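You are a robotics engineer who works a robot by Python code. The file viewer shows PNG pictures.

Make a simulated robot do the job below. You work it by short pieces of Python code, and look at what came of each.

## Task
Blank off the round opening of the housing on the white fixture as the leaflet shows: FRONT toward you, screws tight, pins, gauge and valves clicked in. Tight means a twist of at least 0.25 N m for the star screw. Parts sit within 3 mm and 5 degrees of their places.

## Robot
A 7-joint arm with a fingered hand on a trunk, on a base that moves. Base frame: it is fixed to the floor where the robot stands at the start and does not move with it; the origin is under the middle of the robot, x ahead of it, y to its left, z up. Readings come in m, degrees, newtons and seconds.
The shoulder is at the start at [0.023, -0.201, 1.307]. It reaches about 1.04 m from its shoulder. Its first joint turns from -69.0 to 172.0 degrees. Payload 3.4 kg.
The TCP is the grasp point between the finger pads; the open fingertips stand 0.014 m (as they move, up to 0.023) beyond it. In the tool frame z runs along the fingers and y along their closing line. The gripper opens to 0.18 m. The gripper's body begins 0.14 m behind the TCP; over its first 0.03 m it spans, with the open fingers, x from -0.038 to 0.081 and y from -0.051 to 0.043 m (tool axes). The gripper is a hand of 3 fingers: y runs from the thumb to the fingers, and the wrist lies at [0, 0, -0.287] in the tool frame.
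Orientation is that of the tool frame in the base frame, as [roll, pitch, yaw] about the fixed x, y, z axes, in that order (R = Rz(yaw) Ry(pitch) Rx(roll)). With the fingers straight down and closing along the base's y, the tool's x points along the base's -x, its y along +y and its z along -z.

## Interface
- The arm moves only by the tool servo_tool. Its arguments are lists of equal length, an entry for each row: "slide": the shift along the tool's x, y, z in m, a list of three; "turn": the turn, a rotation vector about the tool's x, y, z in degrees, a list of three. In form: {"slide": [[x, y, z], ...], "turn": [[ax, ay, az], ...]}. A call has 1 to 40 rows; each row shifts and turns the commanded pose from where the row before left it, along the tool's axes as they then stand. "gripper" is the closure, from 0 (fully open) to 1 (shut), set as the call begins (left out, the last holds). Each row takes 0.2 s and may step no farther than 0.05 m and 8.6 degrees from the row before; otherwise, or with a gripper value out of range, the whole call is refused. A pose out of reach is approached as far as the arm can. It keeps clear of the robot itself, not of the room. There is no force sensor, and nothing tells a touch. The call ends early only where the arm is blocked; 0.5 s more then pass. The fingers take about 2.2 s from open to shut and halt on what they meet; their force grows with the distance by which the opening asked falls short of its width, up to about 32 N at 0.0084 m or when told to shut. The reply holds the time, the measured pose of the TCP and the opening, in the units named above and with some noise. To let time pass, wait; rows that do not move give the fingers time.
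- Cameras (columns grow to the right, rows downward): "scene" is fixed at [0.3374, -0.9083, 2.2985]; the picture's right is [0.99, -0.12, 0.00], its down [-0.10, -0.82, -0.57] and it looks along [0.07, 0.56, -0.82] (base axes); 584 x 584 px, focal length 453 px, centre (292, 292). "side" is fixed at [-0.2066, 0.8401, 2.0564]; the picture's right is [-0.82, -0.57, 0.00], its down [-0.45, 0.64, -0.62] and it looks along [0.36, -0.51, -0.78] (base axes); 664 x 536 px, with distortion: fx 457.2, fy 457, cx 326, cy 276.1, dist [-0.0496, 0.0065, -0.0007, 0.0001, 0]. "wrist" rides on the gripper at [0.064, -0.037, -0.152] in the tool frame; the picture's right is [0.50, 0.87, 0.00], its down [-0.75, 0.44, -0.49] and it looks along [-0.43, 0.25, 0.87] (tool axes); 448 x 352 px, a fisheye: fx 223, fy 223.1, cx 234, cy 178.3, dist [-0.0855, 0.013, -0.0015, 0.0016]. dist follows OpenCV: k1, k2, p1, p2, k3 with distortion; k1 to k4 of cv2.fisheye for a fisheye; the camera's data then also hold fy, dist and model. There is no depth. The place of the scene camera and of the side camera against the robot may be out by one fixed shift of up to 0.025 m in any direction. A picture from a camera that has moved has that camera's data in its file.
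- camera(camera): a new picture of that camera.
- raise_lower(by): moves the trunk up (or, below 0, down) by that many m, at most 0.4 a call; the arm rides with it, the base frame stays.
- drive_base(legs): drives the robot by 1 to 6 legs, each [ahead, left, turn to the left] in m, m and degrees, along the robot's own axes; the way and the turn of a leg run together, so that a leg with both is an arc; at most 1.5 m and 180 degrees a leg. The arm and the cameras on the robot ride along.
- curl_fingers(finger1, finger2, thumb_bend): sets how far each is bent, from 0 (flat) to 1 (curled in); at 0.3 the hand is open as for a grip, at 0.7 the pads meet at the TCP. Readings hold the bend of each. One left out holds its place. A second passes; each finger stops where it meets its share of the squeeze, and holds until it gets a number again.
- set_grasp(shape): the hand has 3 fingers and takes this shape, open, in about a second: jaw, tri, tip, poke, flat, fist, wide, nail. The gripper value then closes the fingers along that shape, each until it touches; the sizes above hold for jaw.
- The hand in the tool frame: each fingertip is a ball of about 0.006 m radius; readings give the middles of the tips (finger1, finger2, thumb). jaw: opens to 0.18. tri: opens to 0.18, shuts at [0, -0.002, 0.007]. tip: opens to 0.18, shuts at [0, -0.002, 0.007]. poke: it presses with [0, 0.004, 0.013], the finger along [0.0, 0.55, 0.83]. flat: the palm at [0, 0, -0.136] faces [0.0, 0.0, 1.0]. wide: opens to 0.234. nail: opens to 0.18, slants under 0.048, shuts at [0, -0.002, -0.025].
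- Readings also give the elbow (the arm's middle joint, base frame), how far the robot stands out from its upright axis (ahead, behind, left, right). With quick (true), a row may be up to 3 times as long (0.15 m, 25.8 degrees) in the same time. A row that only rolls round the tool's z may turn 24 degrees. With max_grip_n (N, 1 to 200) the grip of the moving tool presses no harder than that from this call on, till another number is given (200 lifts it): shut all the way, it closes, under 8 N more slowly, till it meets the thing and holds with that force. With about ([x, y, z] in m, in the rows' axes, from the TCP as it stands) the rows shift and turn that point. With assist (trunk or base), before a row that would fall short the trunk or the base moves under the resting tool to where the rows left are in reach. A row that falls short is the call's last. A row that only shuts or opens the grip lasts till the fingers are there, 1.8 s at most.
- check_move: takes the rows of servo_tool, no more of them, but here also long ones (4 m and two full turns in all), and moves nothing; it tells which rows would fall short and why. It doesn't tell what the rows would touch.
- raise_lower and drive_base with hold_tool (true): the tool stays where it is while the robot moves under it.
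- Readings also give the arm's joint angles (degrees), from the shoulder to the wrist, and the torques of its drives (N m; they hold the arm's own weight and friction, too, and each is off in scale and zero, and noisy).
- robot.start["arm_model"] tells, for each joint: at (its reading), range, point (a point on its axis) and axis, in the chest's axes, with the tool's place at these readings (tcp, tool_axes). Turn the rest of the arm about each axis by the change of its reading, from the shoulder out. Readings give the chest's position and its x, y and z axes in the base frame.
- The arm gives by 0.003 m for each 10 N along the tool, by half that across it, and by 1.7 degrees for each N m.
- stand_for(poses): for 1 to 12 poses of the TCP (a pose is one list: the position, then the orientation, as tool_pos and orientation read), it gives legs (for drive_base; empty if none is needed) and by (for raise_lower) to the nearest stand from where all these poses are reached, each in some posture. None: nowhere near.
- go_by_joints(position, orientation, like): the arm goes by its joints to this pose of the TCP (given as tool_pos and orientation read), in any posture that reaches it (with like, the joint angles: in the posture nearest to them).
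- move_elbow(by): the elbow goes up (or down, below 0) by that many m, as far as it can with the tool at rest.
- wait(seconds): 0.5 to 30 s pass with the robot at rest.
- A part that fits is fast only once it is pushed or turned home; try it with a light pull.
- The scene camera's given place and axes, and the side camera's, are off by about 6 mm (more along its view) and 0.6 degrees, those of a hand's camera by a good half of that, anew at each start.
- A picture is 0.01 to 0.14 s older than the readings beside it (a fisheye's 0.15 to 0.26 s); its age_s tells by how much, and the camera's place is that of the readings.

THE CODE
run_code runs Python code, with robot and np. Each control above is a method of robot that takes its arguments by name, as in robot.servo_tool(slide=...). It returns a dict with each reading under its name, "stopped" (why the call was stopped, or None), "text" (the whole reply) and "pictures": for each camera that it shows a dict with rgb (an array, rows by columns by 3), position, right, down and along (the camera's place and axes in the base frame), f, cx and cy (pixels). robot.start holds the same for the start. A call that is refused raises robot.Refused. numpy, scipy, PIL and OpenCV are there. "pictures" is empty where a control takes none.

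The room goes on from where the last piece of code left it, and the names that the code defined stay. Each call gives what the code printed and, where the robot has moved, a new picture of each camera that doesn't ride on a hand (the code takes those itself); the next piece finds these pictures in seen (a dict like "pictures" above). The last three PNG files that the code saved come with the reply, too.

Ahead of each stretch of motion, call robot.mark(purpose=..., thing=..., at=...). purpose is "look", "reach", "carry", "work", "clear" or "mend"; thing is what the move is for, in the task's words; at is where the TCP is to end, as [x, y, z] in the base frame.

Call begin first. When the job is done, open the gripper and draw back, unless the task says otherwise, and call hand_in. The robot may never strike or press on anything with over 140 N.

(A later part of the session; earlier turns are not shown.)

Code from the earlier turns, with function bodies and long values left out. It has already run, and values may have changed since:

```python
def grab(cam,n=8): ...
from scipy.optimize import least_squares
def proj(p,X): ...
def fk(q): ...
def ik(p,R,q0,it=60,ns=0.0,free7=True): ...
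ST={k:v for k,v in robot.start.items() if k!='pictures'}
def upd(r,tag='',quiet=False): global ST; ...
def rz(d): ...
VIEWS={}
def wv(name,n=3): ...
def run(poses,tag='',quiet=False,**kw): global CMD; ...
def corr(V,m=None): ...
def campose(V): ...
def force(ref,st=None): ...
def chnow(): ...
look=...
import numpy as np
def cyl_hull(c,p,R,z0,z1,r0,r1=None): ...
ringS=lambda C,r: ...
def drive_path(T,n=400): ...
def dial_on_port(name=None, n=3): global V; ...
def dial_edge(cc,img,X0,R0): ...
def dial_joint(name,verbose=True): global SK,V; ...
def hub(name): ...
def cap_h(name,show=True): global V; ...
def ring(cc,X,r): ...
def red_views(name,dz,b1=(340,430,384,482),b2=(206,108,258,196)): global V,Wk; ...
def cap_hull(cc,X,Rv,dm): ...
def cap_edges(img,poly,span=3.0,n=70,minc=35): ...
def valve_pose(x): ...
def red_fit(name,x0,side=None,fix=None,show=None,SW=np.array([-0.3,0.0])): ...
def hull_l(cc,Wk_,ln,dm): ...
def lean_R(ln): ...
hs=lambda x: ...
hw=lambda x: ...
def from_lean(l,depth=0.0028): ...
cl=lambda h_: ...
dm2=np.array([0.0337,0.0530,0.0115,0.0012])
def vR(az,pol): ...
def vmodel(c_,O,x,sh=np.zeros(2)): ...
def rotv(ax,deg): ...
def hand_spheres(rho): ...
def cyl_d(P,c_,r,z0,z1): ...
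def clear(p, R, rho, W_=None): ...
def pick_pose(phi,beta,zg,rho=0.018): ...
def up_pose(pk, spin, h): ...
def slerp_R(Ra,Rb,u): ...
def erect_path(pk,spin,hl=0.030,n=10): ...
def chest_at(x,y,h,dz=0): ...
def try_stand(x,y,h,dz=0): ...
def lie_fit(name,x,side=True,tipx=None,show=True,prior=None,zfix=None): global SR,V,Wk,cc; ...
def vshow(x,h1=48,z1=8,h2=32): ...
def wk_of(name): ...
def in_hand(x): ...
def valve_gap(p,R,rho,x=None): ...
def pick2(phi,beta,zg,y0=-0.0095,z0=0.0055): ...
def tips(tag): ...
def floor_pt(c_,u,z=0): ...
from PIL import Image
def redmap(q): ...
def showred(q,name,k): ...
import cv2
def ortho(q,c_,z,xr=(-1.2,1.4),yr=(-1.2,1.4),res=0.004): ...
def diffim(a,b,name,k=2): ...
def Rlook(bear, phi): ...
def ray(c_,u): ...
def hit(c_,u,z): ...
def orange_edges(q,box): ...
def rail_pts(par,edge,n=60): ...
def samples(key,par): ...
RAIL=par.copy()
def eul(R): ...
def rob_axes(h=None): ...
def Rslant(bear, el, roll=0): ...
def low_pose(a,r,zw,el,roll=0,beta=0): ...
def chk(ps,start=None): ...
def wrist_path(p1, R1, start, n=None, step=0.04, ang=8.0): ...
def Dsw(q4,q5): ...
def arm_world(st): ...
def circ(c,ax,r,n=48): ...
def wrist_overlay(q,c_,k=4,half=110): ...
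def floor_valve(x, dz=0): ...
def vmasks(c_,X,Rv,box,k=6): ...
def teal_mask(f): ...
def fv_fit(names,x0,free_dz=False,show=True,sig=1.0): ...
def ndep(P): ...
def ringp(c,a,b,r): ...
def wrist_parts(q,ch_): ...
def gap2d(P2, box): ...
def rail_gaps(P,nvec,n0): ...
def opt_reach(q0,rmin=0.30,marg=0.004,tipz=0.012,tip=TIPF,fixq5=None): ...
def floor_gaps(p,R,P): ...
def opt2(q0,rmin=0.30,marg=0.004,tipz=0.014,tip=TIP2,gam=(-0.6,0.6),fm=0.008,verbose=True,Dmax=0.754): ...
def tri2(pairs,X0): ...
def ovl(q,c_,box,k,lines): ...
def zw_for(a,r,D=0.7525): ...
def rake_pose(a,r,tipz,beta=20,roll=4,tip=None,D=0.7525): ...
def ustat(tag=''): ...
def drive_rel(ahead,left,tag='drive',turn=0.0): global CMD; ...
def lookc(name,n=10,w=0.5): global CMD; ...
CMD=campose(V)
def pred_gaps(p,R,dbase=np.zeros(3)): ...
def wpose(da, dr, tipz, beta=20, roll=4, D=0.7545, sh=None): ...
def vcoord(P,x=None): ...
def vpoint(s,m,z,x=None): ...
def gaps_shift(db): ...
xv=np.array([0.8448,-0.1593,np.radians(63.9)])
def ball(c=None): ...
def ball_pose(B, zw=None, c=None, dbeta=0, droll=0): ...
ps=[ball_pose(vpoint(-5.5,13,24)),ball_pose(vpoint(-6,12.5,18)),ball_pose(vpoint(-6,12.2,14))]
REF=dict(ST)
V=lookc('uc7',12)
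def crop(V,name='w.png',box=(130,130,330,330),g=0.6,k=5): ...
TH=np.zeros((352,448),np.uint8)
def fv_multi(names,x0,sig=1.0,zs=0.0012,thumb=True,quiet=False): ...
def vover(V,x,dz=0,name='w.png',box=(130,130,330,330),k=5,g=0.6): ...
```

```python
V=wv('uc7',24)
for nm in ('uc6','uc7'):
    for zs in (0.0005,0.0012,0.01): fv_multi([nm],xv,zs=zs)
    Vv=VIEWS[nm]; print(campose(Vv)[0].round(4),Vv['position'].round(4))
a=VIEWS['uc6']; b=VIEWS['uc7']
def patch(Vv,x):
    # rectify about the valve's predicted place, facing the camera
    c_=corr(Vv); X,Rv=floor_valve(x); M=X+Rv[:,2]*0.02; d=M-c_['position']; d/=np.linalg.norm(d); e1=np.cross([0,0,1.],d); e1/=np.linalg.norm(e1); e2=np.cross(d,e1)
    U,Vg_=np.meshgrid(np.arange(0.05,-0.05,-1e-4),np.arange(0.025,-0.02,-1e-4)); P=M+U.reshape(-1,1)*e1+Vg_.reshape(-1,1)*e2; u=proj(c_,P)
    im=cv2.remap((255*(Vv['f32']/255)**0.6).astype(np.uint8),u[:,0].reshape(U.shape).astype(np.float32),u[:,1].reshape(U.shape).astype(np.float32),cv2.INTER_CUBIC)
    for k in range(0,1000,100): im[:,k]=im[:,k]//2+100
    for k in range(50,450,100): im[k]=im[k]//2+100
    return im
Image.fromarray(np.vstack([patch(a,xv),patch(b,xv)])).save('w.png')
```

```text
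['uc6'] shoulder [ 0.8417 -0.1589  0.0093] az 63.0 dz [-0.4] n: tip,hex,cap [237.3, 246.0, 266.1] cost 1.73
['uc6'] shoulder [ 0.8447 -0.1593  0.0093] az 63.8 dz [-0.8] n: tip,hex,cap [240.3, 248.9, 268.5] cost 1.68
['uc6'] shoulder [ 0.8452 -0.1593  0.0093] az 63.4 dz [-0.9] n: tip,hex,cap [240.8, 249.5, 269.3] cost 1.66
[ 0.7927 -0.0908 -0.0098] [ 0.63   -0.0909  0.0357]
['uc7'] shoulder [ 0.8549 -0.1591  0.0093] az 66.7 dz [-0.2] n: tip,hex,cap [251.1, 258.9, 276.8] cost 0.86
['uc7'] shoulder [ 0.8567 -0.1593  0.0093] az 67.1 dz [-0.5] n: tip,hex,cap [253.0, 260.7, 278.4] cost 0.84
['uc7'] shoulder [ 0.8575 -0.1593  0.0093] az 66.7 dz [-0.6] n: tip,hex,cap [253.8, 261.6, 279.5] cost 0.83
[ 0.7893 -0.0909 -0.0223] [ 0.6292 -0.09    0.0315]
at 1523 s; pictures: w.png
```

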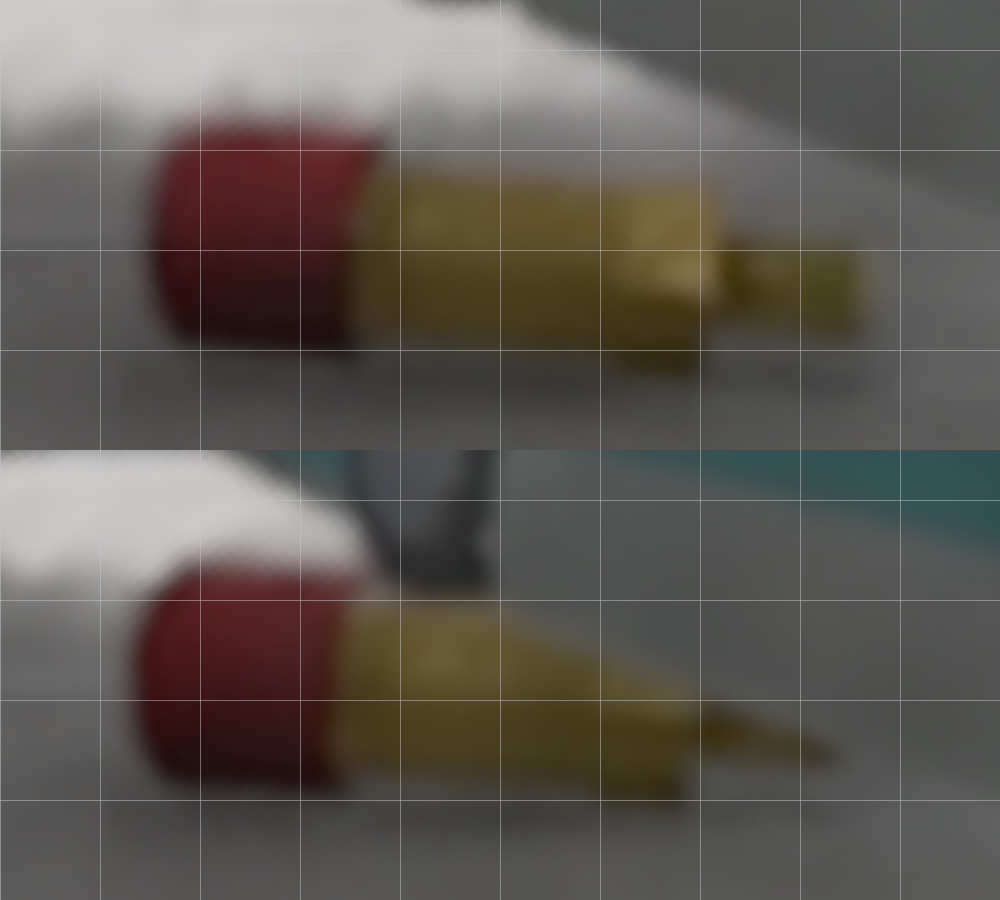

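```python
CMD=campose(V)
ps=[ball_pose(vpoint(-5,11.5,12.5))]
A_,Rr_=rob_axes(); mv=-0.86*Rr_+0.51*A_
robot.mark(purpose='mend',thing='fallen red valve',at=list(map(float,ps[0][0]+mv*0.04)))
run(ps,'lower',quiet=True); ustat('lower'); print('F',force(REF)[:3])
drive_rel(0.0205,0.0345,'rake')
V=look('uc8',12); ustat('rake'); print('F',force(REF)[:3],'ball',vcoord(ball(campose(V))))
vover(V,xv,box=(100,100,340,340),k=4)
```

```text
lower f2 [ 0.853  -0.17    0.0141] n 254.4 f1 z 0.044 thumb z 0.053 wrist [ 0.5658 -0.1905  0.13  ] n_w -33.5 cmd err [-1.3 -1.4  0.4] [-0.4 -0.2 -0. ]
    rail {'body': 7, 'fore': 6, 'tube': 18, 'palm': 48, 'flange': 39} floor {'cam': 12, 'palm': 13, 'f1': 31, 'thumb': 12} q [26.0, 7.0, -8.0, 25.0, 92.0, 51.0, -16.0] tau [-1.35, 1.79, -1.0, 1.82, -0.65, 0.62, 0.19] f2 tool [-0.0942, 0.055, 0.0035]
F [ 0.23  0.29 -0.43]
rake stopped None base [0.2725, -0.3724, 94.3]
rake f2 [ 0.8164 -0.1521  0.0136] n 219.2 f1 z 0.044 thumb z 0.053 wrist [ 0.5306 -0.1721  0.1299] n_w -67.2 cmd err [ 0.7  0.4 -0. ] [ 0.1  0.2 -0. ]
    rail {'body': 30, 'fore': 40, 'tube': 52, 'palm': 48, 'flange': 39} floor {'cam': 12, 'palm': 13, 'f1': 31, 'thumb': 11} q [26.0, 7.0, -8.0, 25.0, 91.0, 51.0, -16.0] tau [-1.17, 2.22, -1.06, 1.45, -0.53, 0.71, 0.2] f2 tool [-0.0942, 0.0538, 0.0025]
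F [-0.32  0.25  0.13] ball [ -6.6 -29.2  13.9]
at 1528 s; pictures: scene, side, w.png
```

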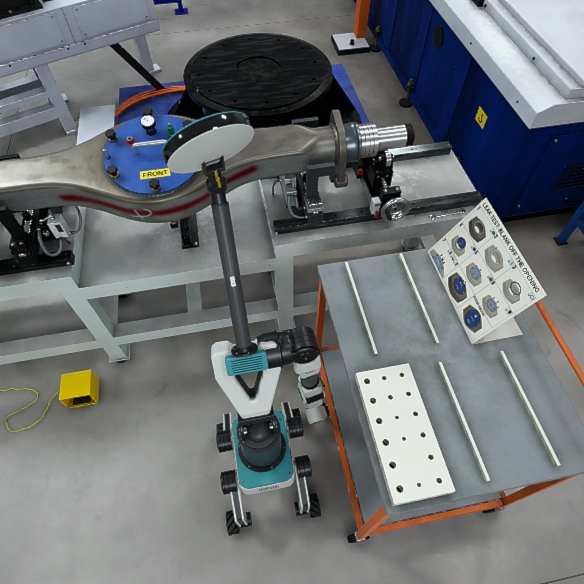

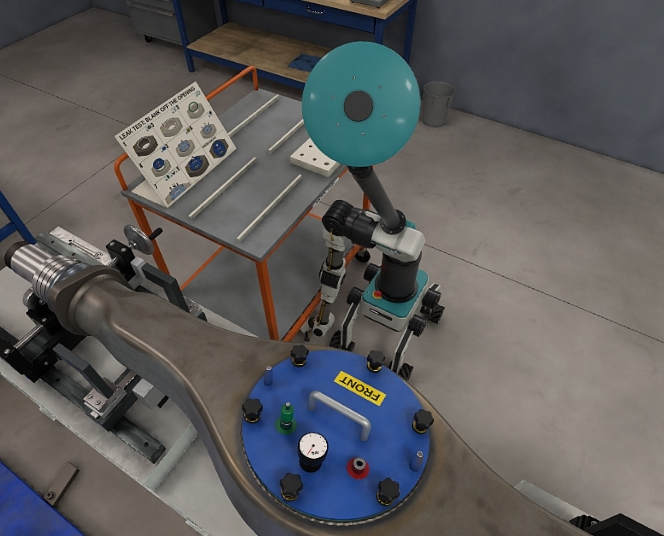

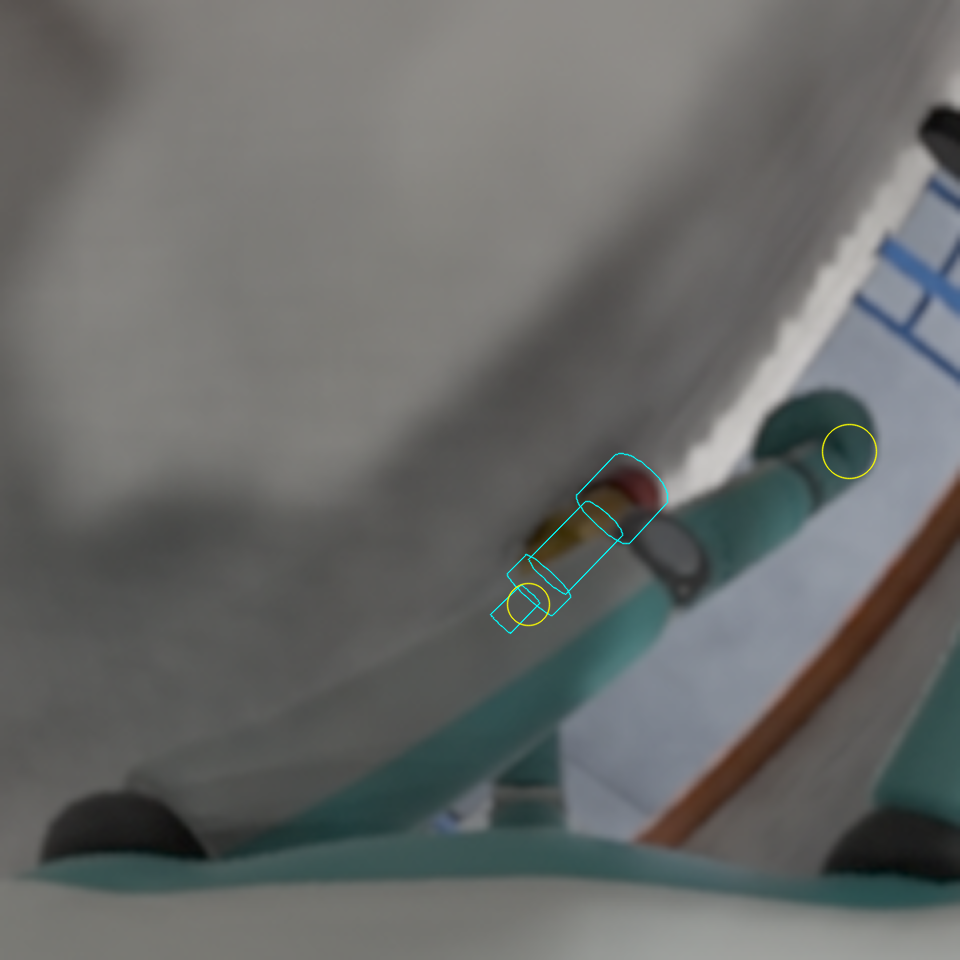

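```python
B0=ball(); A_,Rr_=rob_axes()
ps=[ball_pose(B0+[0,0,0.008]-Rr_*0.001),ball_pose(B0+[0,0,0.018]-Rr_*0.001),ball_pose(B0+[0,0,0.028])]
print(chk(ps))
robot.mark(purpose='mend',thing='fallen red valve',at=list(map(float,ps[-1][0])))
run(ps,'lift',quiet=True); V=look('uc9',16); ustat('lift')
xv2=fv_multi(['uc9'],np.array([0.828,-0.146,np.radians(35)])); xv2=fv_multi(['uc8','uc9'],xv2); vover(V,xv2,xv2[4],box=(140,130,310,300),k=6)
```

```text
every row is in reach
lift f2 [ 0.8168 -0.1525  0.0427] n 219.6 f1 z 0.072 thumb z 0.081 wrist [ 0.5214 -0.1764  0.1308] n_w -76.7 cmd err [ 1.3 -0.4  0.2] [-0.  -0.   0.1]
    rail {'body': 32, 'fore': 49, 'tube': 61, 'palm': 37, 'flange': 38} floor {'cam': 22, 'palm': 24, 'f1': 59, 'thumb': 25} q [23.0, 6.0, -7.0, 31.0, 90.0, 57.0, -18.0] tau [-1.75, 2.2, -1.05, 1.8, -0.64, 0.76, 0.24] f2 tool [-0.0942, 0.0538, 0.0025]
['uc9'] shoulder [ 0.829  -0.1394  0.0093] az 20.6 dz [-0.9] n: tip,hex,cap [220.2, 236.5, 273.8] cost 1.31
['uc8', 'uc9'] shoulder [ 0.8294 -0.1393  0.0093] az 20.3 dz [ 0.7 -1. ] n: tip,hex,cap [220.7, 237.0, 274.4] cost 1.69
at 1530 s; pictures: scene, side, w.png
```

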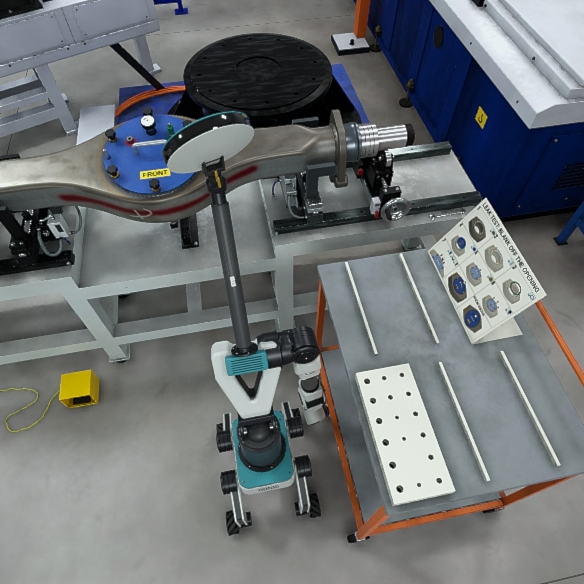

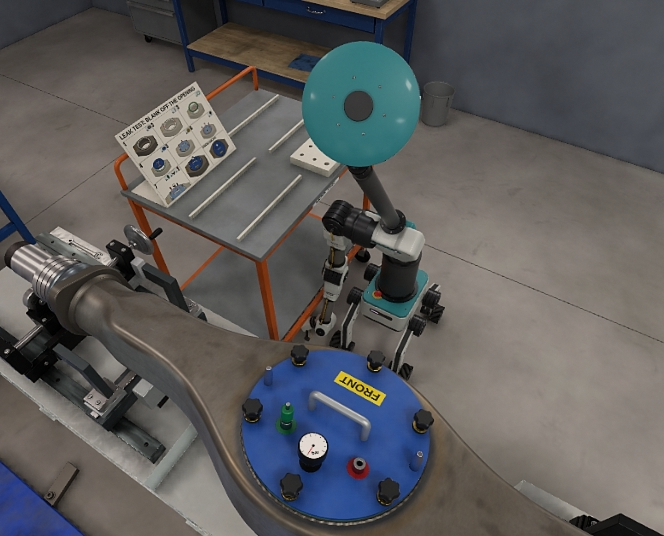

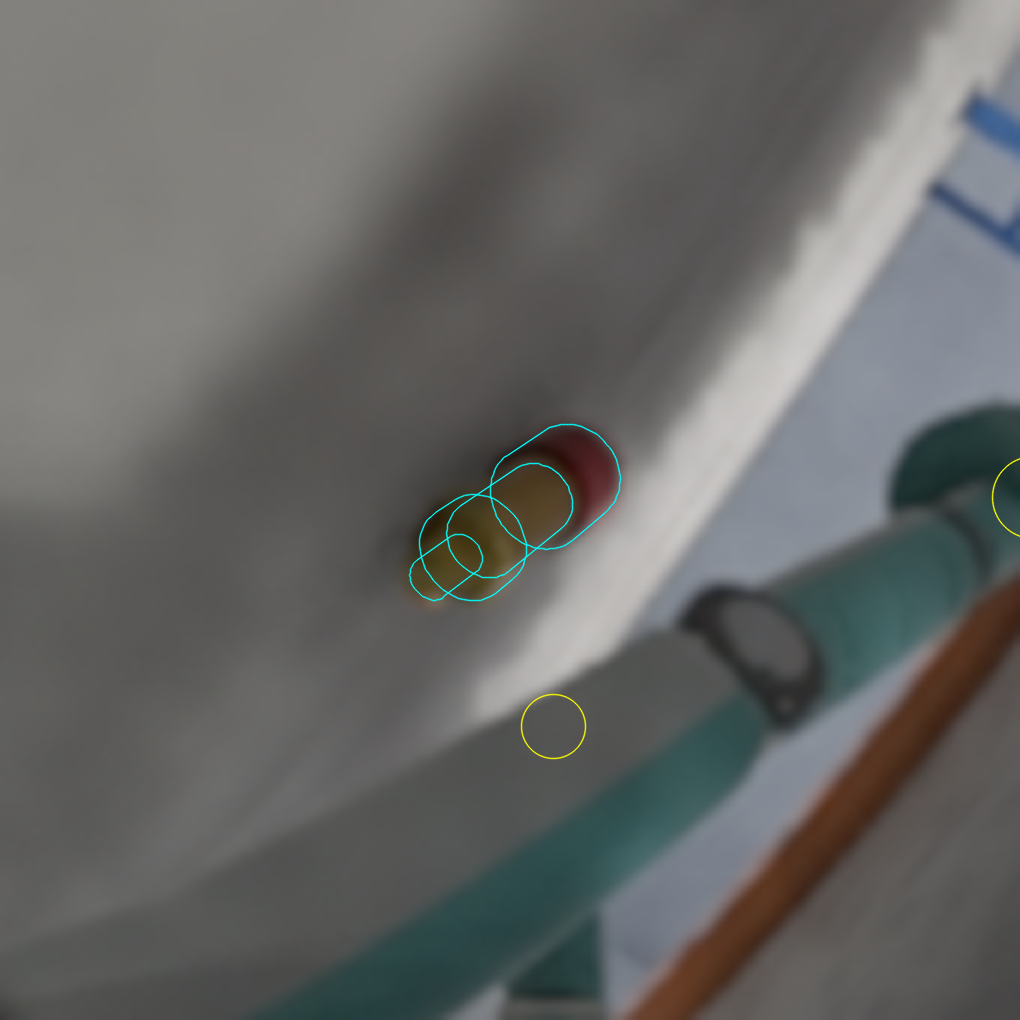

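```python
xv=xv2[:3].copy()
TIP1=np.array([0.02,0.012,0.007]); PIN=np.array([0,0.0058,0.007])
x,y,h=ST['robot x, y, heading']
for rmin in (0.272,):
    for marg in (0.004,0.007):
        opt2([26,7,-8,25,91,51,-16],rmin,marg=marg,tipz=0.013,tip=PIN,gam=(-0.01,0.01))
# same, with the real (4 mm longer) arm, by shifting the present posture's parts
def try_pose(p,R,db=np.zeros(3),pt=PIN,show=True):
    c0,A0=chnow(); ch_=(c0+db,A0); q=np.array(ST['joint angles']); pp,RR,_,_=fk(q); pm,Rm=campose(V); off=(pm-Rm[:,2]*0.287)-(c0+A0@(pp-RR[:,2]*0.287))
    w=p-R[:,2]*0.287-off; sh=ch_[0]+A0@fk(q)[2][1]; d=np.linalg.norm(w-sh)
    if d>0.7525: w=sh+(w-sh)*0.7525/d
    qq,e=ik(A0.T@(w+R[:,2]*0.287-ch_[0]),A0.T@R,q,it=200)
    p_,R_,w_,pts,P=wrist_parts(qq,ch_); P={k:v+(p-p_) for k,v in P.items()}; al=np.radians(RAIL[1]); nv=np.array([np.cos(al),np.sin(al)]); t2=p+R@pt
    g=rail_gaps(P,nv,nv@[RAIL[0],-0.13])
    if show: print('pt',t2.round(4),'n',round(ndep(t2)*1e3,1),'D',round(d,4),'e',round(e,4),qq.round(),{k:round(v*1e3) for k,v in g.items()},{k:round(v*1e3) for k,v in floor_gaps(p,R,P).items()})
    return g
def pinch_pose(P,beta,zw=0.1303,pt=PIN,roll=0):
    from scipy.optimize import brentq
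    tip=pt+[0,0,0.287]; h=ST['robot x, y, heading'][2]
    el=brentq(lambda el:zw+(Rslant(h-90+beta,el,roll)@tip)[2]-P[2],5,70); R=Rslant(h-90+beta,el,roll); return P-R@pt,R
pm,Rm=campose(V); wm=pm-Rm[:,2]*0.287; pp,RR,pts,axs=arm_world(ST); SH=pts[1]+(wm-(pp-RR[:,2]*0.287)); print('da,dr',(wm-SH)@A_,(wm-SH)@Rr_)
for s_ in (-8,-6,-4):
  for be in (0,6,10,14,18):
    p,R=pinch_pose(vpoint(s_,0,10),be); w=p-R[:,2]*0.287; db=w-(SH+A_*-0.005+Rr_*0.072); db[2]=0; print(s_,be,end=' '); try_pose(p,R,db)
```

```text
reach 230.0 q [30.  6. -2. 15. 90. 59. 55.] w [ 0.157 -0.272  0.135] n_w -0.036 el 24.9 beta 8.5 roll 66.5 gamma 0.3 
    {'body': 4, 'fore': 5, 'tube': 17, 'palm': 31, 'flange': 26} {'cam': 101, 'palm': 31, 'f1': 21, 'thumb': 47} True
reach 224.8 q [30.  6. -1. 15. 90. 58. 45.] w [ 0.161 -0.272  0.135] n_w -0.041 el 25.1 beta 7.4 roll 56.4 gamma 0.3 
    {'body': 7, 'fore': 10, 'tube': 21, 'palm': 31, 'flange': 27} {'cam': 90, 'palm': 31, 'f1': 20, 'thumb': 43} True
da,dr -0.010351343020871916 0.0651864191066536
-8 0 pt [ 0.8219 -0.1421  0.01  ] n 225.4 D 0.7526 e 0.0 [ 25.   6.   4.  29. 100.  60. -23.] {'body': 6, 'fore': -5, 'tube': 12, 'palm': 36, 'flange': 31} {'cam': 20, 'palm': 26, 'f1': 5, 'thumb': 28}
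-8 6 pt [ 0.8219 -0.1421  0.01  ] n 225.4 D 0.7526 e 0.0 [ 24.   6.   0.  29.  97.  59. -22.] {'body': 6, 'fore': 1, 'tube': 15, 'palm': 36, 'flange': 31} {'cam': 20, 'palm': 26, 'f1': 5, 'thumb': 28}
-8 10 pt [ 0.8219 -0.1421  0.01  ] n 225.4 D 0.7526 e 0.0 [ 24.   6.  -2.  29.  95.  59. -22.] {'body': 6, 'fore': 4, 'tube': 16, 'palm': 36, 'flange': 31} {'cam': 20, 'palm': 26, 'f1': 5, 'thumb': 28}
-8 14 pt [ 0.8219 -0.1421  0.01  ] n 225.4 D 0.7526 e 0.0 [ 24.   6.  -4.  29.  93.  58. -22.] {'body': 4, 'fore': 4, 'tube': 15, 'palm': 36, 'flange': 31} {'cam': 20, 'palm': 26, 'f1': 5, 'thumb': 28}
-8 18 pt [ 0.8219 -0.1421  0.01  ] n 225.4 D 0.7526 e 0.0 [ 24.   7.  -6.  29.  91.  58. -21.] {'body': 2, 'fore': 1, 'tube': 13, 'palm': 36, 'flange': 31} {'cam': 20, 'palm': 26, 'f1': 5, 'thumb': 28}
-6 0 pt [ 0.8238 -0.1414  0.01  ] n 227.4 D 0.7526 e 0.0 [ 25.   6.   4.  29. 100.  60. -23.] {'body': 5, 'fore': -7, 'tube': 11, 'palm': 36, 'flange': 31} {'cam': 20, 'palm': 26, 'f1': 5, 'thumb': 28}
-6 6 pt [ 0.8238 -0.1414  0.01  ] n 227.4 D 0.7526 e 0.0 [ 24.   6.   0.  29.  97.  59. -22.] {'body': 5, 'fore': -1, 'tube': 14, 'palm': 36, 'flange': 31} {'cam': 20, 'palm': 26, 'f1': 5, 'thumb': 28}
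-6 10 pt [ 0.8238 -0.1414  0.01  ] n 227.4 D 0.7526 e 0.0 [ 24.   6.  -2.  29.  95.  59. -22.] {'body': 4, 'fore': 2, 'tube': 14, 'palm': 36, 'flange': 31} {'cam': 20, 'palm': 26, 'f1': 5, 'thumb': 28}
-6 14 pt [ 0.8238 -0.1414  0.01  ] n 227.4 D 0.7526 e 0.0 [ 24.   6.  -4.  29.  93.  58. -22.] {'body': 3, 'fore': 2, 'tube': 14, 'palm': 36, 'flange': 31} {'cam': 20, 'palm': 26, 'f1': 5, 'thumb': 28}
-6 18 pt [ 0.8238 -0.1414  0.01  ] n 227.4 D 0.7526 e 0.0 [ 24.   7.  -6.  29.  91.  58. -21.] {'body': 1, 'fore': -1, 'tube': 11, 'palm': 36, 'flange': 31} {'cam': 20, 'palm': 26, 'f1': 5, 'thumb': 28}
-4 0 pt [ 0.8257 -0.1407  0.01  ] n 229.3 D 0.7526 e 0.0 [ 25.   6.   4.  29. 100.  60. -23.] {'body': 3, 'fore': -9, 'tube': 9, 'palm': 36, 'flange': 31} {'cam': 20, 'palm': 26, 'f1': 5, 'thumb': 28}
-4 6 pt [ 0.8257 -0.1407  0.01  ] n 229.3 D 0.7526 e 0.0 [ 24.   6.   0.  29.  97.  59. -22.] {'body': 4, 'fore': -3, 'tube': 12, 'palm': 36, 'flange': 31} {'cam': 20, 'palm': 26, 'f1': 5, 'thumb': 28}
-4 10 pt [ 0.8257 -0.1407  0.01  ] n 229.3 D 0.7526 e 0.0 [ 24.   6.  -2.  29.  95.  59. -22.] {'body': 3, 'fore': 0, 'tube': 13, 'palm': 36, 'flange': 31} {'cam': 20, 'palm': 26, 'f1': 5, 'thumb': 28}
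-4 14 pt [ 0.8257 -0.1407  0.01  ] n 229.3 D 0.7526 e 0.0 [ 24.   6.  -4.  29.  93.  58. -22.] {'body': 2, 'fore': 0, 'tube': 12, 'palm': 36, 'flange': 31} {'cam': 20, 'palm': 26, 'f1': 5, 'thumb': 28}
-4 18 pt [ 0.8257 -0.1407  0.01  ] n 229.3 D 0.7526 e 0.0 [ 24.   7.  -6.  29.  91.  58. -21.] {'body': 0, 'fore': -3, 'tube': 10, 'palm': 36, 'flange': 31} {'cam': 20, 'palm': 26, 'f1': 5, 'thumb': 28}
at 1530 s; pictures: none, as the robot has not moved
```

```python
pP,RP=pinch_pose(vpoint(-9,0,10),11); wP=pP-RP[:,2]*0.287
pH,RH=pinch_pose(vpoint(-9,0,20),11); 
w1=SH+A_*-0.008+Rr_*0.072; w1[2]=0.1303; db=wP-Rr_*0.025-w1; print(db@A_,db@Rr_)
ps=wrist_path(w1+RH[:,2]*0.287,RH,CMD,step=0.02,ang=4); print(len(ps),chk(ps))
robot.mark(purpose='mend',thing='fallen red valve',at=list(map(float,ps[-1][0]+db)))
upd(robot.curl_fingers(finger1=0.58,finger2=0.58),'half',True)
run(ps,'line up',quiet=True)
drive_rel(db@A_,-db@Rr_,'line up')
for k in range(6):
    upd(robot.wait(seconds=0.5),'wait',True)
    if min(ST['bend'][:2])>=0.57: break
V=look('uc10',16,w=0.5); ustat('lined'); print(ST['fingertips'],ST['bend'])
xv3=fv_multi(['uc10'],xv); xv3=fv_multi(['uc8','uc9','uc10'],xv3); vover(V,xv3,xv3[5],box=(150,90,320,260),k=6)
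```

```text
-0.04280859005633019 0.00738696583385577
4 every row is in reach
line up stopped None base [0.2812, -0.4153, 94.5]
lined f2 [ 0.8142 -0.1712  0.0303] n 215.6 f1 z 0.031 thumb z 0.097 wrist [ 0.538  -0.2143  0.13  ] n_w -62.9 cmd err [-0.9 -0.4  0.3] [-0.1  0.1 -0. ]
    rail {'body': 21, 'fore': 31, 'tube': 42, 'palm': 32, 'flange': 29} floor {'cam': 24, 'palm': 31, 'f1': 14, 'thumb': 32} q [26.0, 6.0, -3.0, 27.0, 93.0, 61.0, -20.0] tau [-1.4, 2.03, -0.97, 1.77, -0.57, 0.8, 0.23] f2 tool [-0.0308, 0.0183, 0.0076]
[[0.0316, 0.0183, 0.0064], [-0.0308, 0.0183, 0.0076], [0.0005, 0.079, -0.0198]] [0.57, 0.57, 0.0]
['uc10'] shoulder [ 0.8246 -0.137   0.0093] az 18.5 dz [-0.4] n: tip,hex,cap [215.9, 232.4, 270.1] cost 1.39
['uc8', 'uc9', 'uc10'] shoulder [ 0.8242 -0.1374  0.0093] az 18.6 dz [ 1.2 -0.4 -0.4] n: tip,hex,cap [215.5, 231.9, 269.6] cost 3.02
at 1537 s; pictures: scene, side, w.png
```

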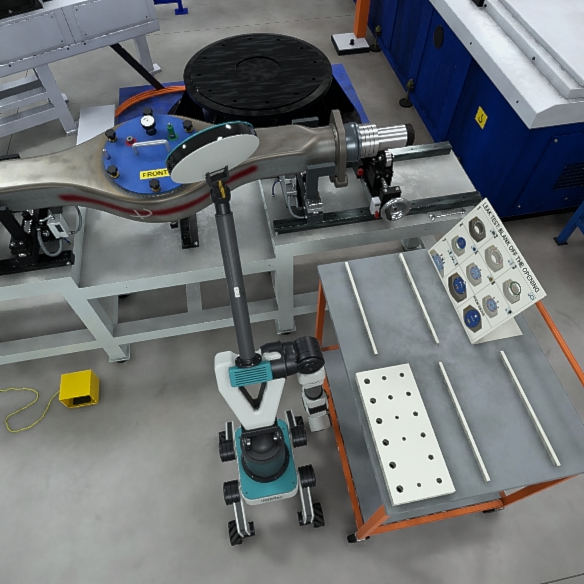

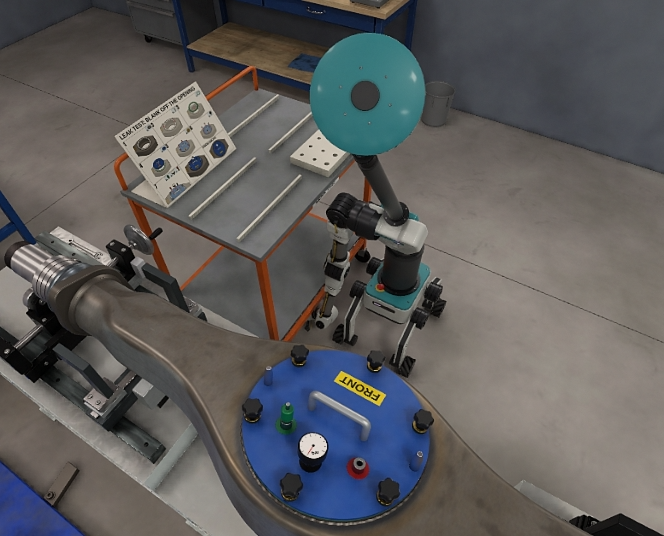

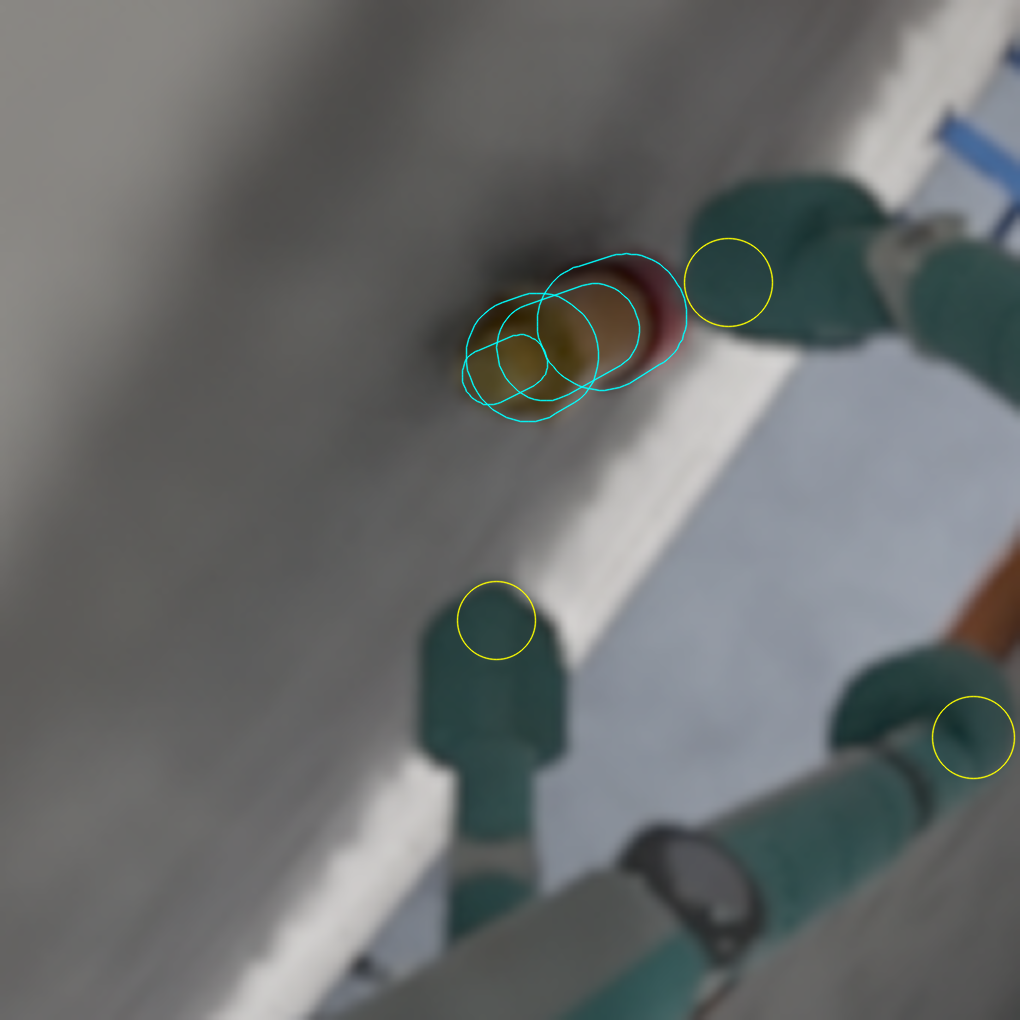

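```python
xv=np.array([0.8248,-0.1373,np.radians(18.7)])
pP,RP=pinch_pose(vpoint(-7.5,0,10.5),11,zw=0.1322); try_pose(pP,RP); w=pP-RP[:,2]*0.287
ps=wrist_path(pP,RP,CMD,step=0.008,ang=2); print(len(ps),chk(ps))
robot.mark(purpose='mend',thing='fallen red valve',at=list(map(float,pP)))
REF=dict(ST); run(ps,'to pinch',quiet=True,max_grip_n=8)
V=lookc('uc11',16); ustat('at'); pm,Rm=campose(V); print('F',force(REF)[:3],'pinch pt',vcoord(pm+Rm@PIN),ST['fingertips'],ST['shape'])
xv4=fv_multi(['uc11'],xv); print(vcoord(pm+Rm@PIN,xv4)); vover(V,xv4,xv4[3],box=(150,90,320,260),k=6)
```

```text
pt [ 0.8177 -0.1397  0.0105] n 221.4 D 0.7528 e 0.0 [ 24.   8.  -2.  29.  95.  56. -22.] {'body': 6, 'fore': 8, 'tube': 22, 'palm': 35, 'flange': 30} {'cam': 22, 'palm': 28, 'f1': 5, 'thumb': 29}
4 every row is in reach
at f2 [ 0.8318 -0.1707  0.02  ] n 233.2 f1 z 0.021 thumb z 0.087 wrist [ 0.5598 -0.2134  0.1308] n_w -41.1 cmd err [ 0.2 -2.8 -1.5] [ 0.1  0.  -0.2]
    rail {'body': 8, 'fore': 9, 'tube': 22, 'palm': 35, 'flange': 31} floor {'cam': 20, 'palm': 27, 'f1': 4, 'thumb': 27} q [26.0, 8.0, -3.0, 27.0, 94.0, 57.0, -20.0] tau [-1.57, 3.16, -1.04, 1.94, -0.6, 0.77, 0.22] f2 tool [-0.0308, 0.0183, 0.0076]
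F [-1.54 -0.16  0.85] pinch pt [-8.7  2.5 11.3] [[0.0316, 0.0183, 0.0064], [-0.0308, 0.0183, 0.0076], [0.0005, 0.079, -0.0198]] fingers
['uc11'] shoulder [ 0.8273 -0.1384  0.0093] az 20.2 dz [0.6] n: tip,hex,cap [218.6, 235.0, 272.4] cost 1.5
[-10.8   0.4  11.3]
at 1539 s; pictures: scene, side, w.png
```

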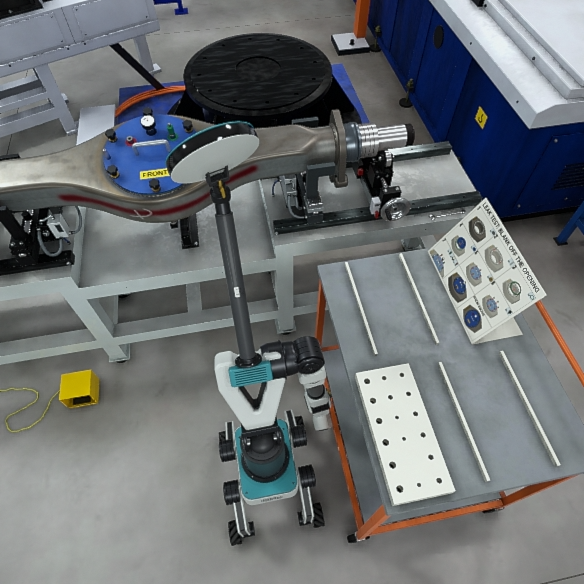

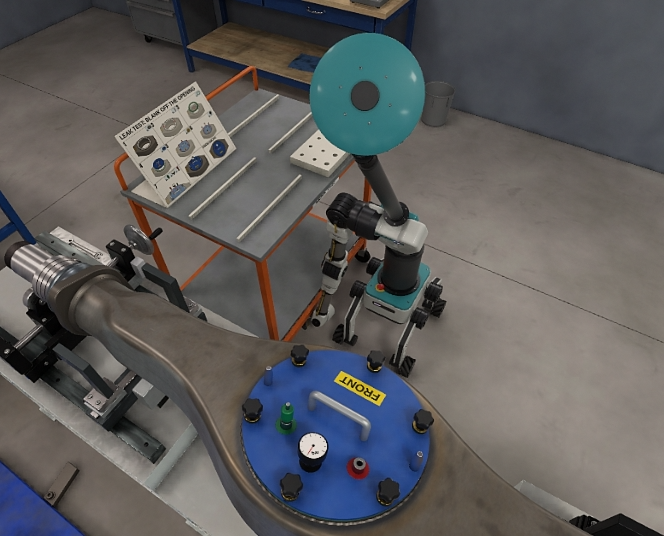

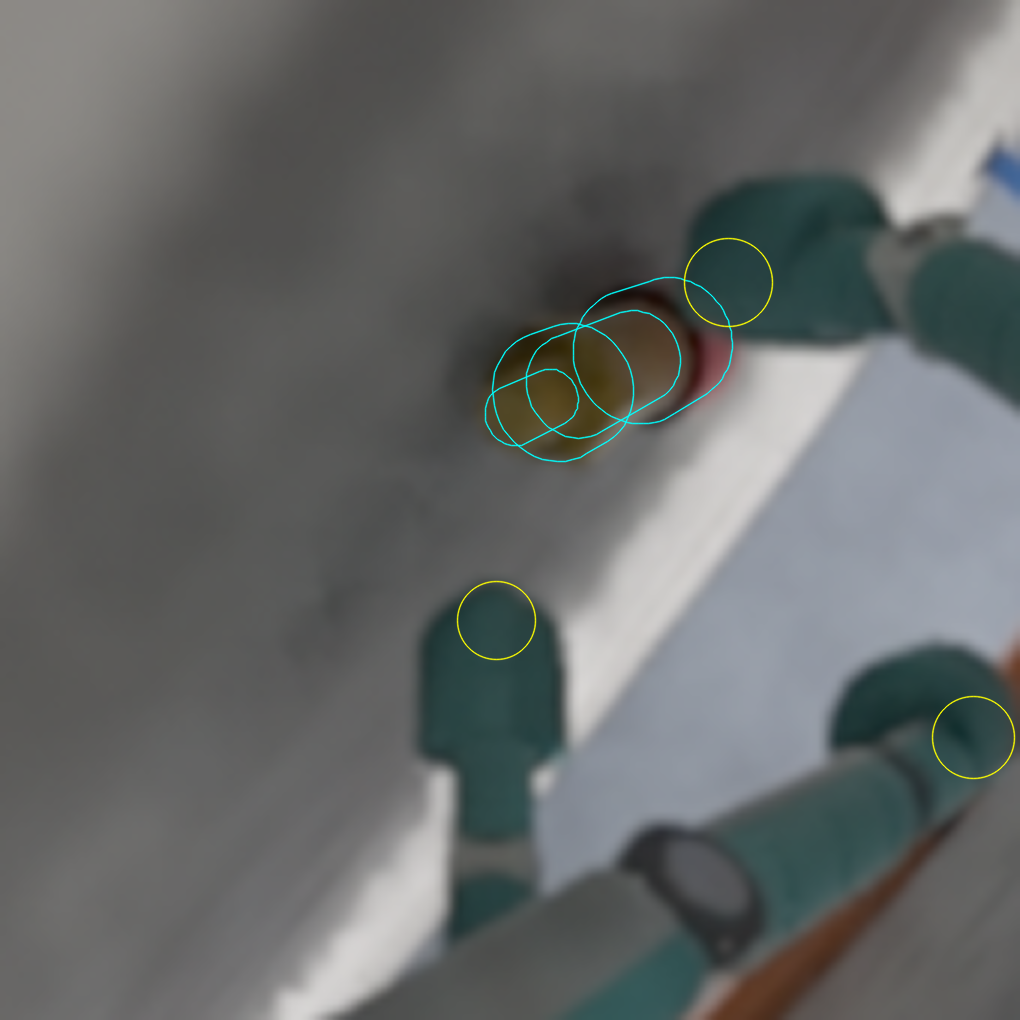

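```python
p,R=CMD; v_=np.array([np.cos(np.radians(19)),np.sin(np.radians(19)),0]); m_=np.array([v_[1],-v_[0],0])
run([(p+v_*0.0025-m_*0.001+[0,0,-0.0005],R)],'deeper',quiet=True)
upd(robot.curl_fingers(finger1=0.71,finger2=0.71),'pinch',True); print(ST['fingertips'],ST['bend'])
for k in range(6):
    t0=np.array(ST['fingertips']); upd(robot.wait(seconds=0.5),'wait',True); print(ST['time_s'],ST['fingertips'][:2],ST['bend'])
    if np.abs(np.array(ST['fingertips'])-t0).max()<0.0005: break
V=wv('uc12',12); ustat('pinched'); print('F',force(REF)[:3]); vover(V,xv4,xv4[3],box=(150,90,320,260),k=6)
```

```text
[[0.0153, 0.0088, 0.0079], [-0.0145, 0.0082, 0.0087], [0.0005, 0.079, -0.0198]] [0.65, 0.65, 0.0]
1541.0 [[0.0153, 0.0088, 0.0079], [-0.0121, 0.0075, 0.0071]] [0.65, 0.67, 0.0]
1541.5 [[0.0145, 0.008, 0.0085], [-0.0131, 0.0072, 0.0087]] [0.65, 0.66, 0.0]
1542.0 [[0.0145, 0.008, 0.0085], [-0.0131, 0.0072, 0.0087]] [0.65, 0.66, 0.0]
pinched f2 [ 0.8253 -0.153   0.0102] n 228.0 f1 z 0.011 thumb z 0.087 wrist [ 0.5617 -0.2118  0.1315] n_w -39.1 cmd err [ 0.1 -3.  -0.3] [ 0.1  0.  -0.2]
    rail {'body': 6, 'fore': 8, 'tube': 21, 'palm': 35, 'flange': 30} floor {'cam': 21, 'palm': 27, 'f1': 4, 'thumb': 28} q [27.0, 8.0, -3.0, 24.0, 93.0, 57.0, -19.0] tau [-1.19, 2.82, -0.83, 1.47, -0.49, 0.43, 0.17] f2 tool [-0.0131, 0.0072, 0.0087]
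F [-1.94 -0.35  2.71]
at 1542 s; pictures: scene, side, w.png
```

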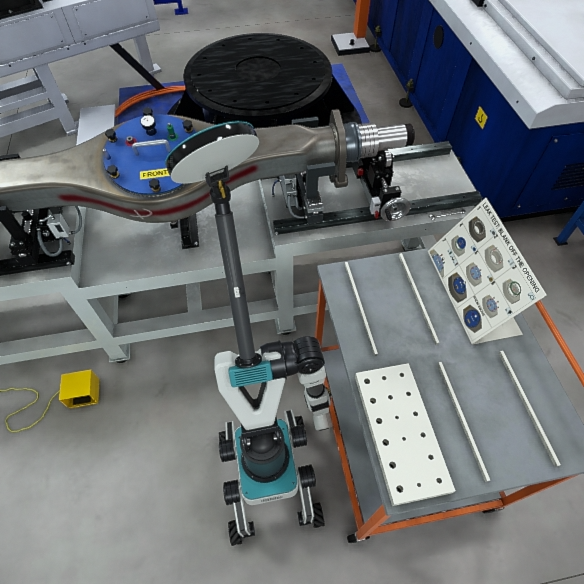

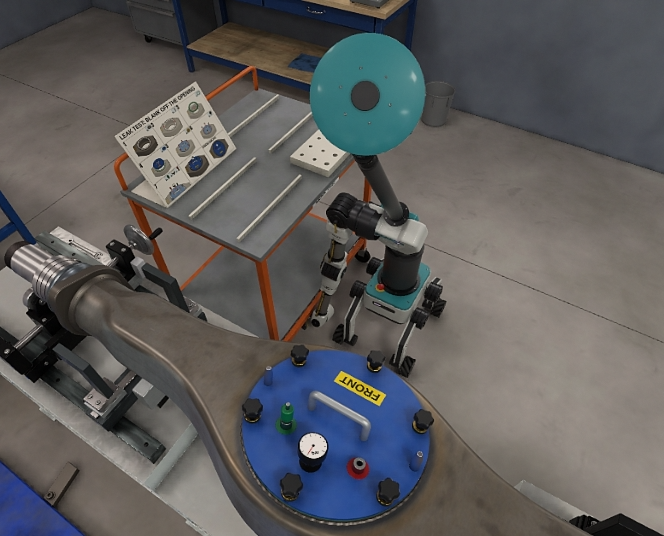

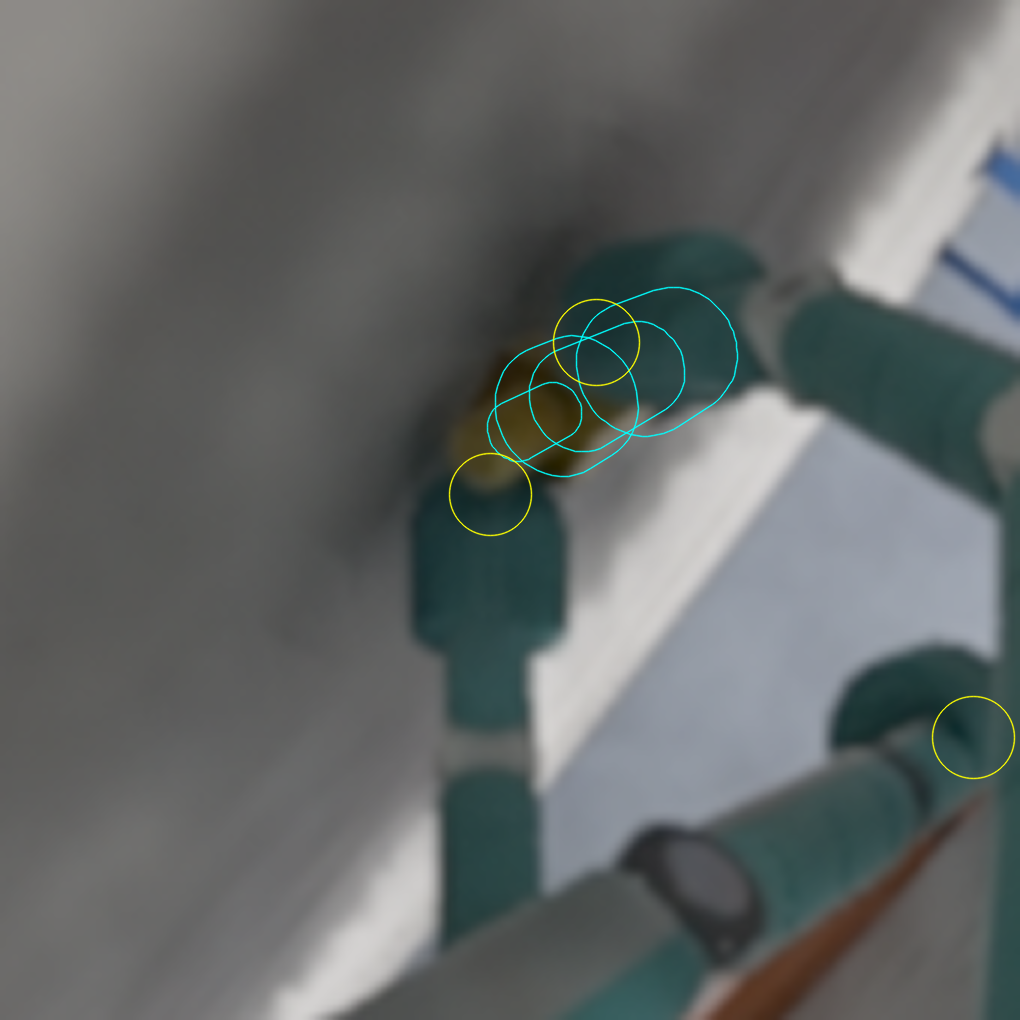

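```python
p,R=CMD
robot.mark(purpose='mend',thing='fallen red valve',at=list(map(float,p-Rr_*0.02)))
ps=[(p-Rr_*d+[0,0,dz],R) for d,dz in ((0.001,0.0002),(0.0025,0.0004),(0.004,0.0005),(0.006,0.0005),(0.009,0.0005),(0.013,0.0005),(0.017,0.0005),(0.02,0.0005))]
run(ps,'draw',quiet=True); V=lookc('uc13',12); ustat('drawn'); print('F',force(REF)[:3],ST['fingertips'],ST['bend']); vover(V,xv4,xv4[3],box=(150,90,320,260),k=6)
```

```text
drawn f2 [ 0.8043 -0.1533  0.0105] n 207.1 f1 z 0.012 thumb z 0.088 wrist [ 0.5407 -0.2121  0.1318] n_w -60.1 cmd err [-1.  -1.8 -0.5] [ 0.1  0.  -0.2]
    rail {'body': 19, 'fore': 27, 'tube': 38, 'palm': 34, 'flange': 30} floor {'cam': 21, 'palm': 28, 'f1': 5, 'thumb': 28} q [24.0, 6.0, -2.0, 30.0, 94.0, 58.0, -22.0] tau [-1.94, 1.68, -1.15, 1.86, -0.46, 0.42, 0.22] f2 tool [-0.0131, 0.0072, 0.0087]
F [-0.12  0.29  1.27] [[0.0136, 0.0086, 0.0079], [-0.0131, 0.0072, 0.0087], [0.0005, 0.079, -0.0198]] [0.66, 0.66, 0.0]
at 1544 s; pictures: scene, side, w.png
```

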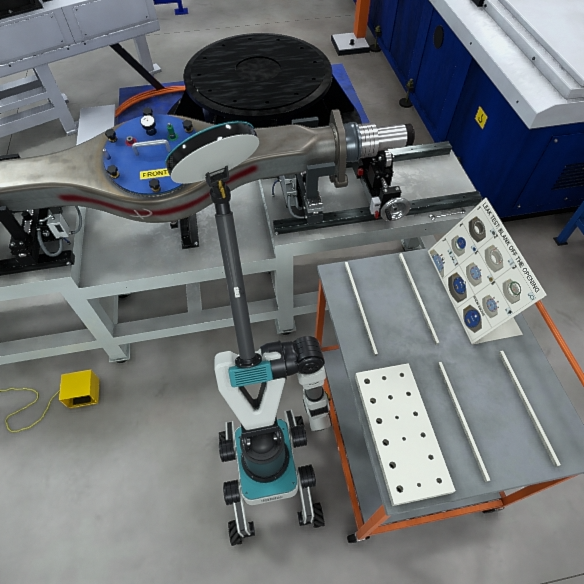

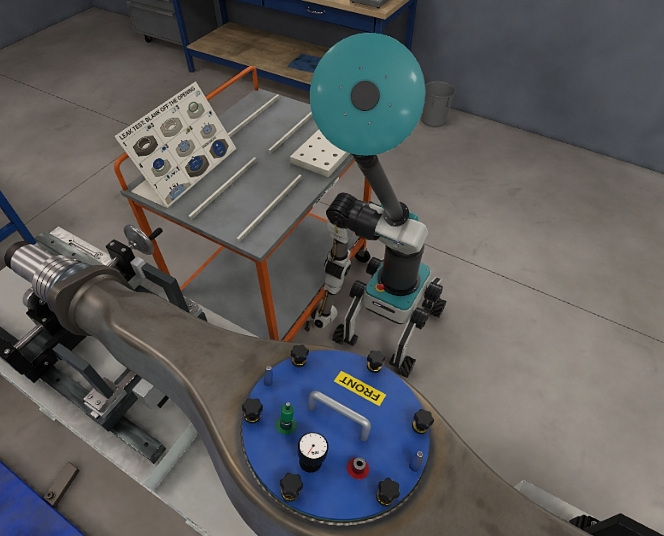

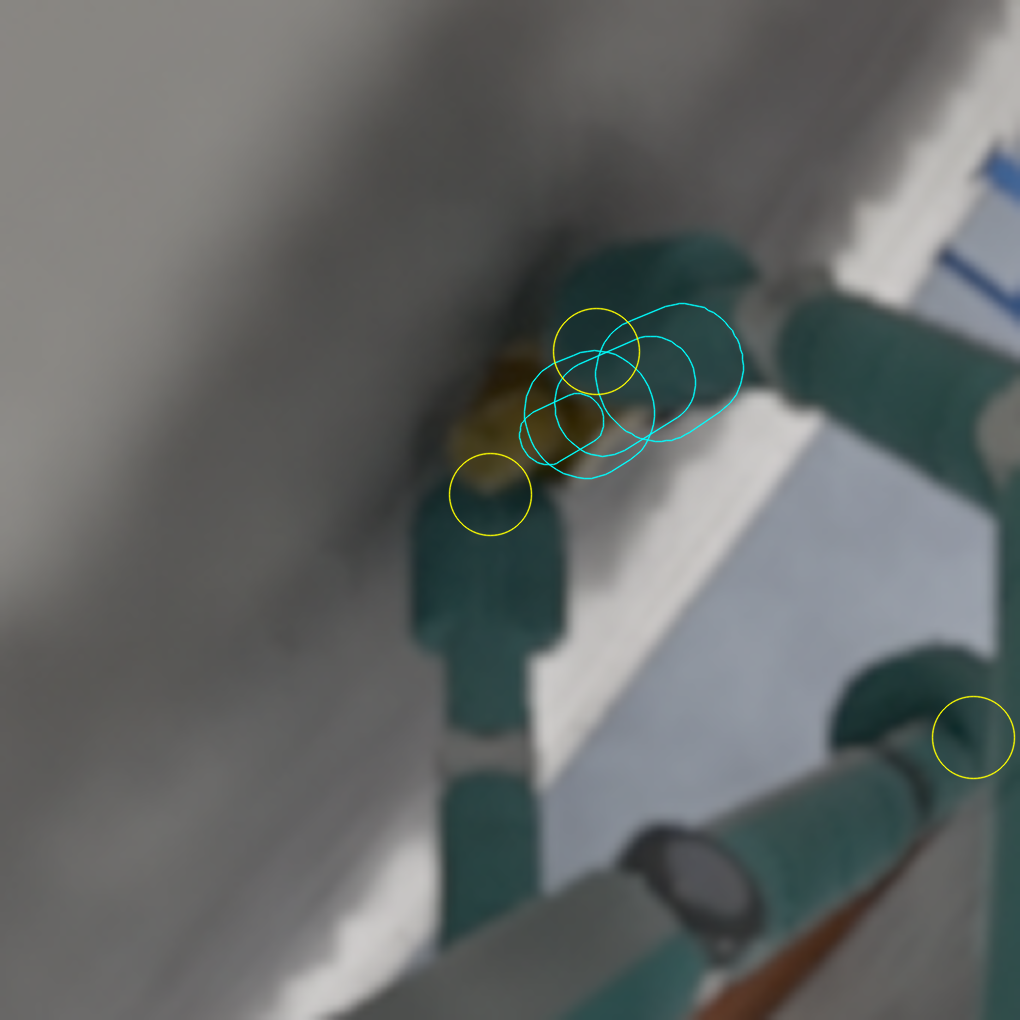

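```python
robot.mark(purpose='mend',thing='fallen red valve',at=list(map(float,CMD[0]-Rr_*0.44)))
drive_rel(0,0.44,'out')
V=look('uc14',12); ustat('out'); print(ST['fingertips'],ST['bend']); crop(V,box=(150,90,320,260),k=6)
S=grab('scene',8); Image.fromarray(cv2.resize(S['rgb'][350:470,190:330],None,fx=7,fy=7,interpolation=cv2.INTER_CUBIC)).save('s.png')
```

```text
out stopped None base [-0.16, -0.4482, 93.7]
out f2 [ 0.3613 -0.1857  0.0103] n -237.1 f1 z 0.011 thumb z 0.088 wrist [ 0.0995 -0.245   0.1319] n_w -502.4 cmd err [ 0.   1.3 -0.1] [0.1 0.  0. ]
    rail {'body': 441, 'fore': 468, 'tube': 479, 'palm': 353, 'flange': 409} floor {'cam': 22, 'palm': 28, 'f1': 5, 'thumb': 29} q [24.0, 6.0, -2.0, 31.0, 94.0, 58.0, -23.0] tau [-2.2, 1.86, -0.59, 2.36, -0.55, 0.84, 0.15] f2 tool [-0.0107, 0.0062, 0.0074]
[[0.0109, 0.0065, 0.0066], [-0.0107, 0.0062, 0.0074], [0.0005, 0.079, -0.0198]] [0.67, 0.67, 0.0]
at 1548 s; pictures: scene, side, w.png, s.png
```

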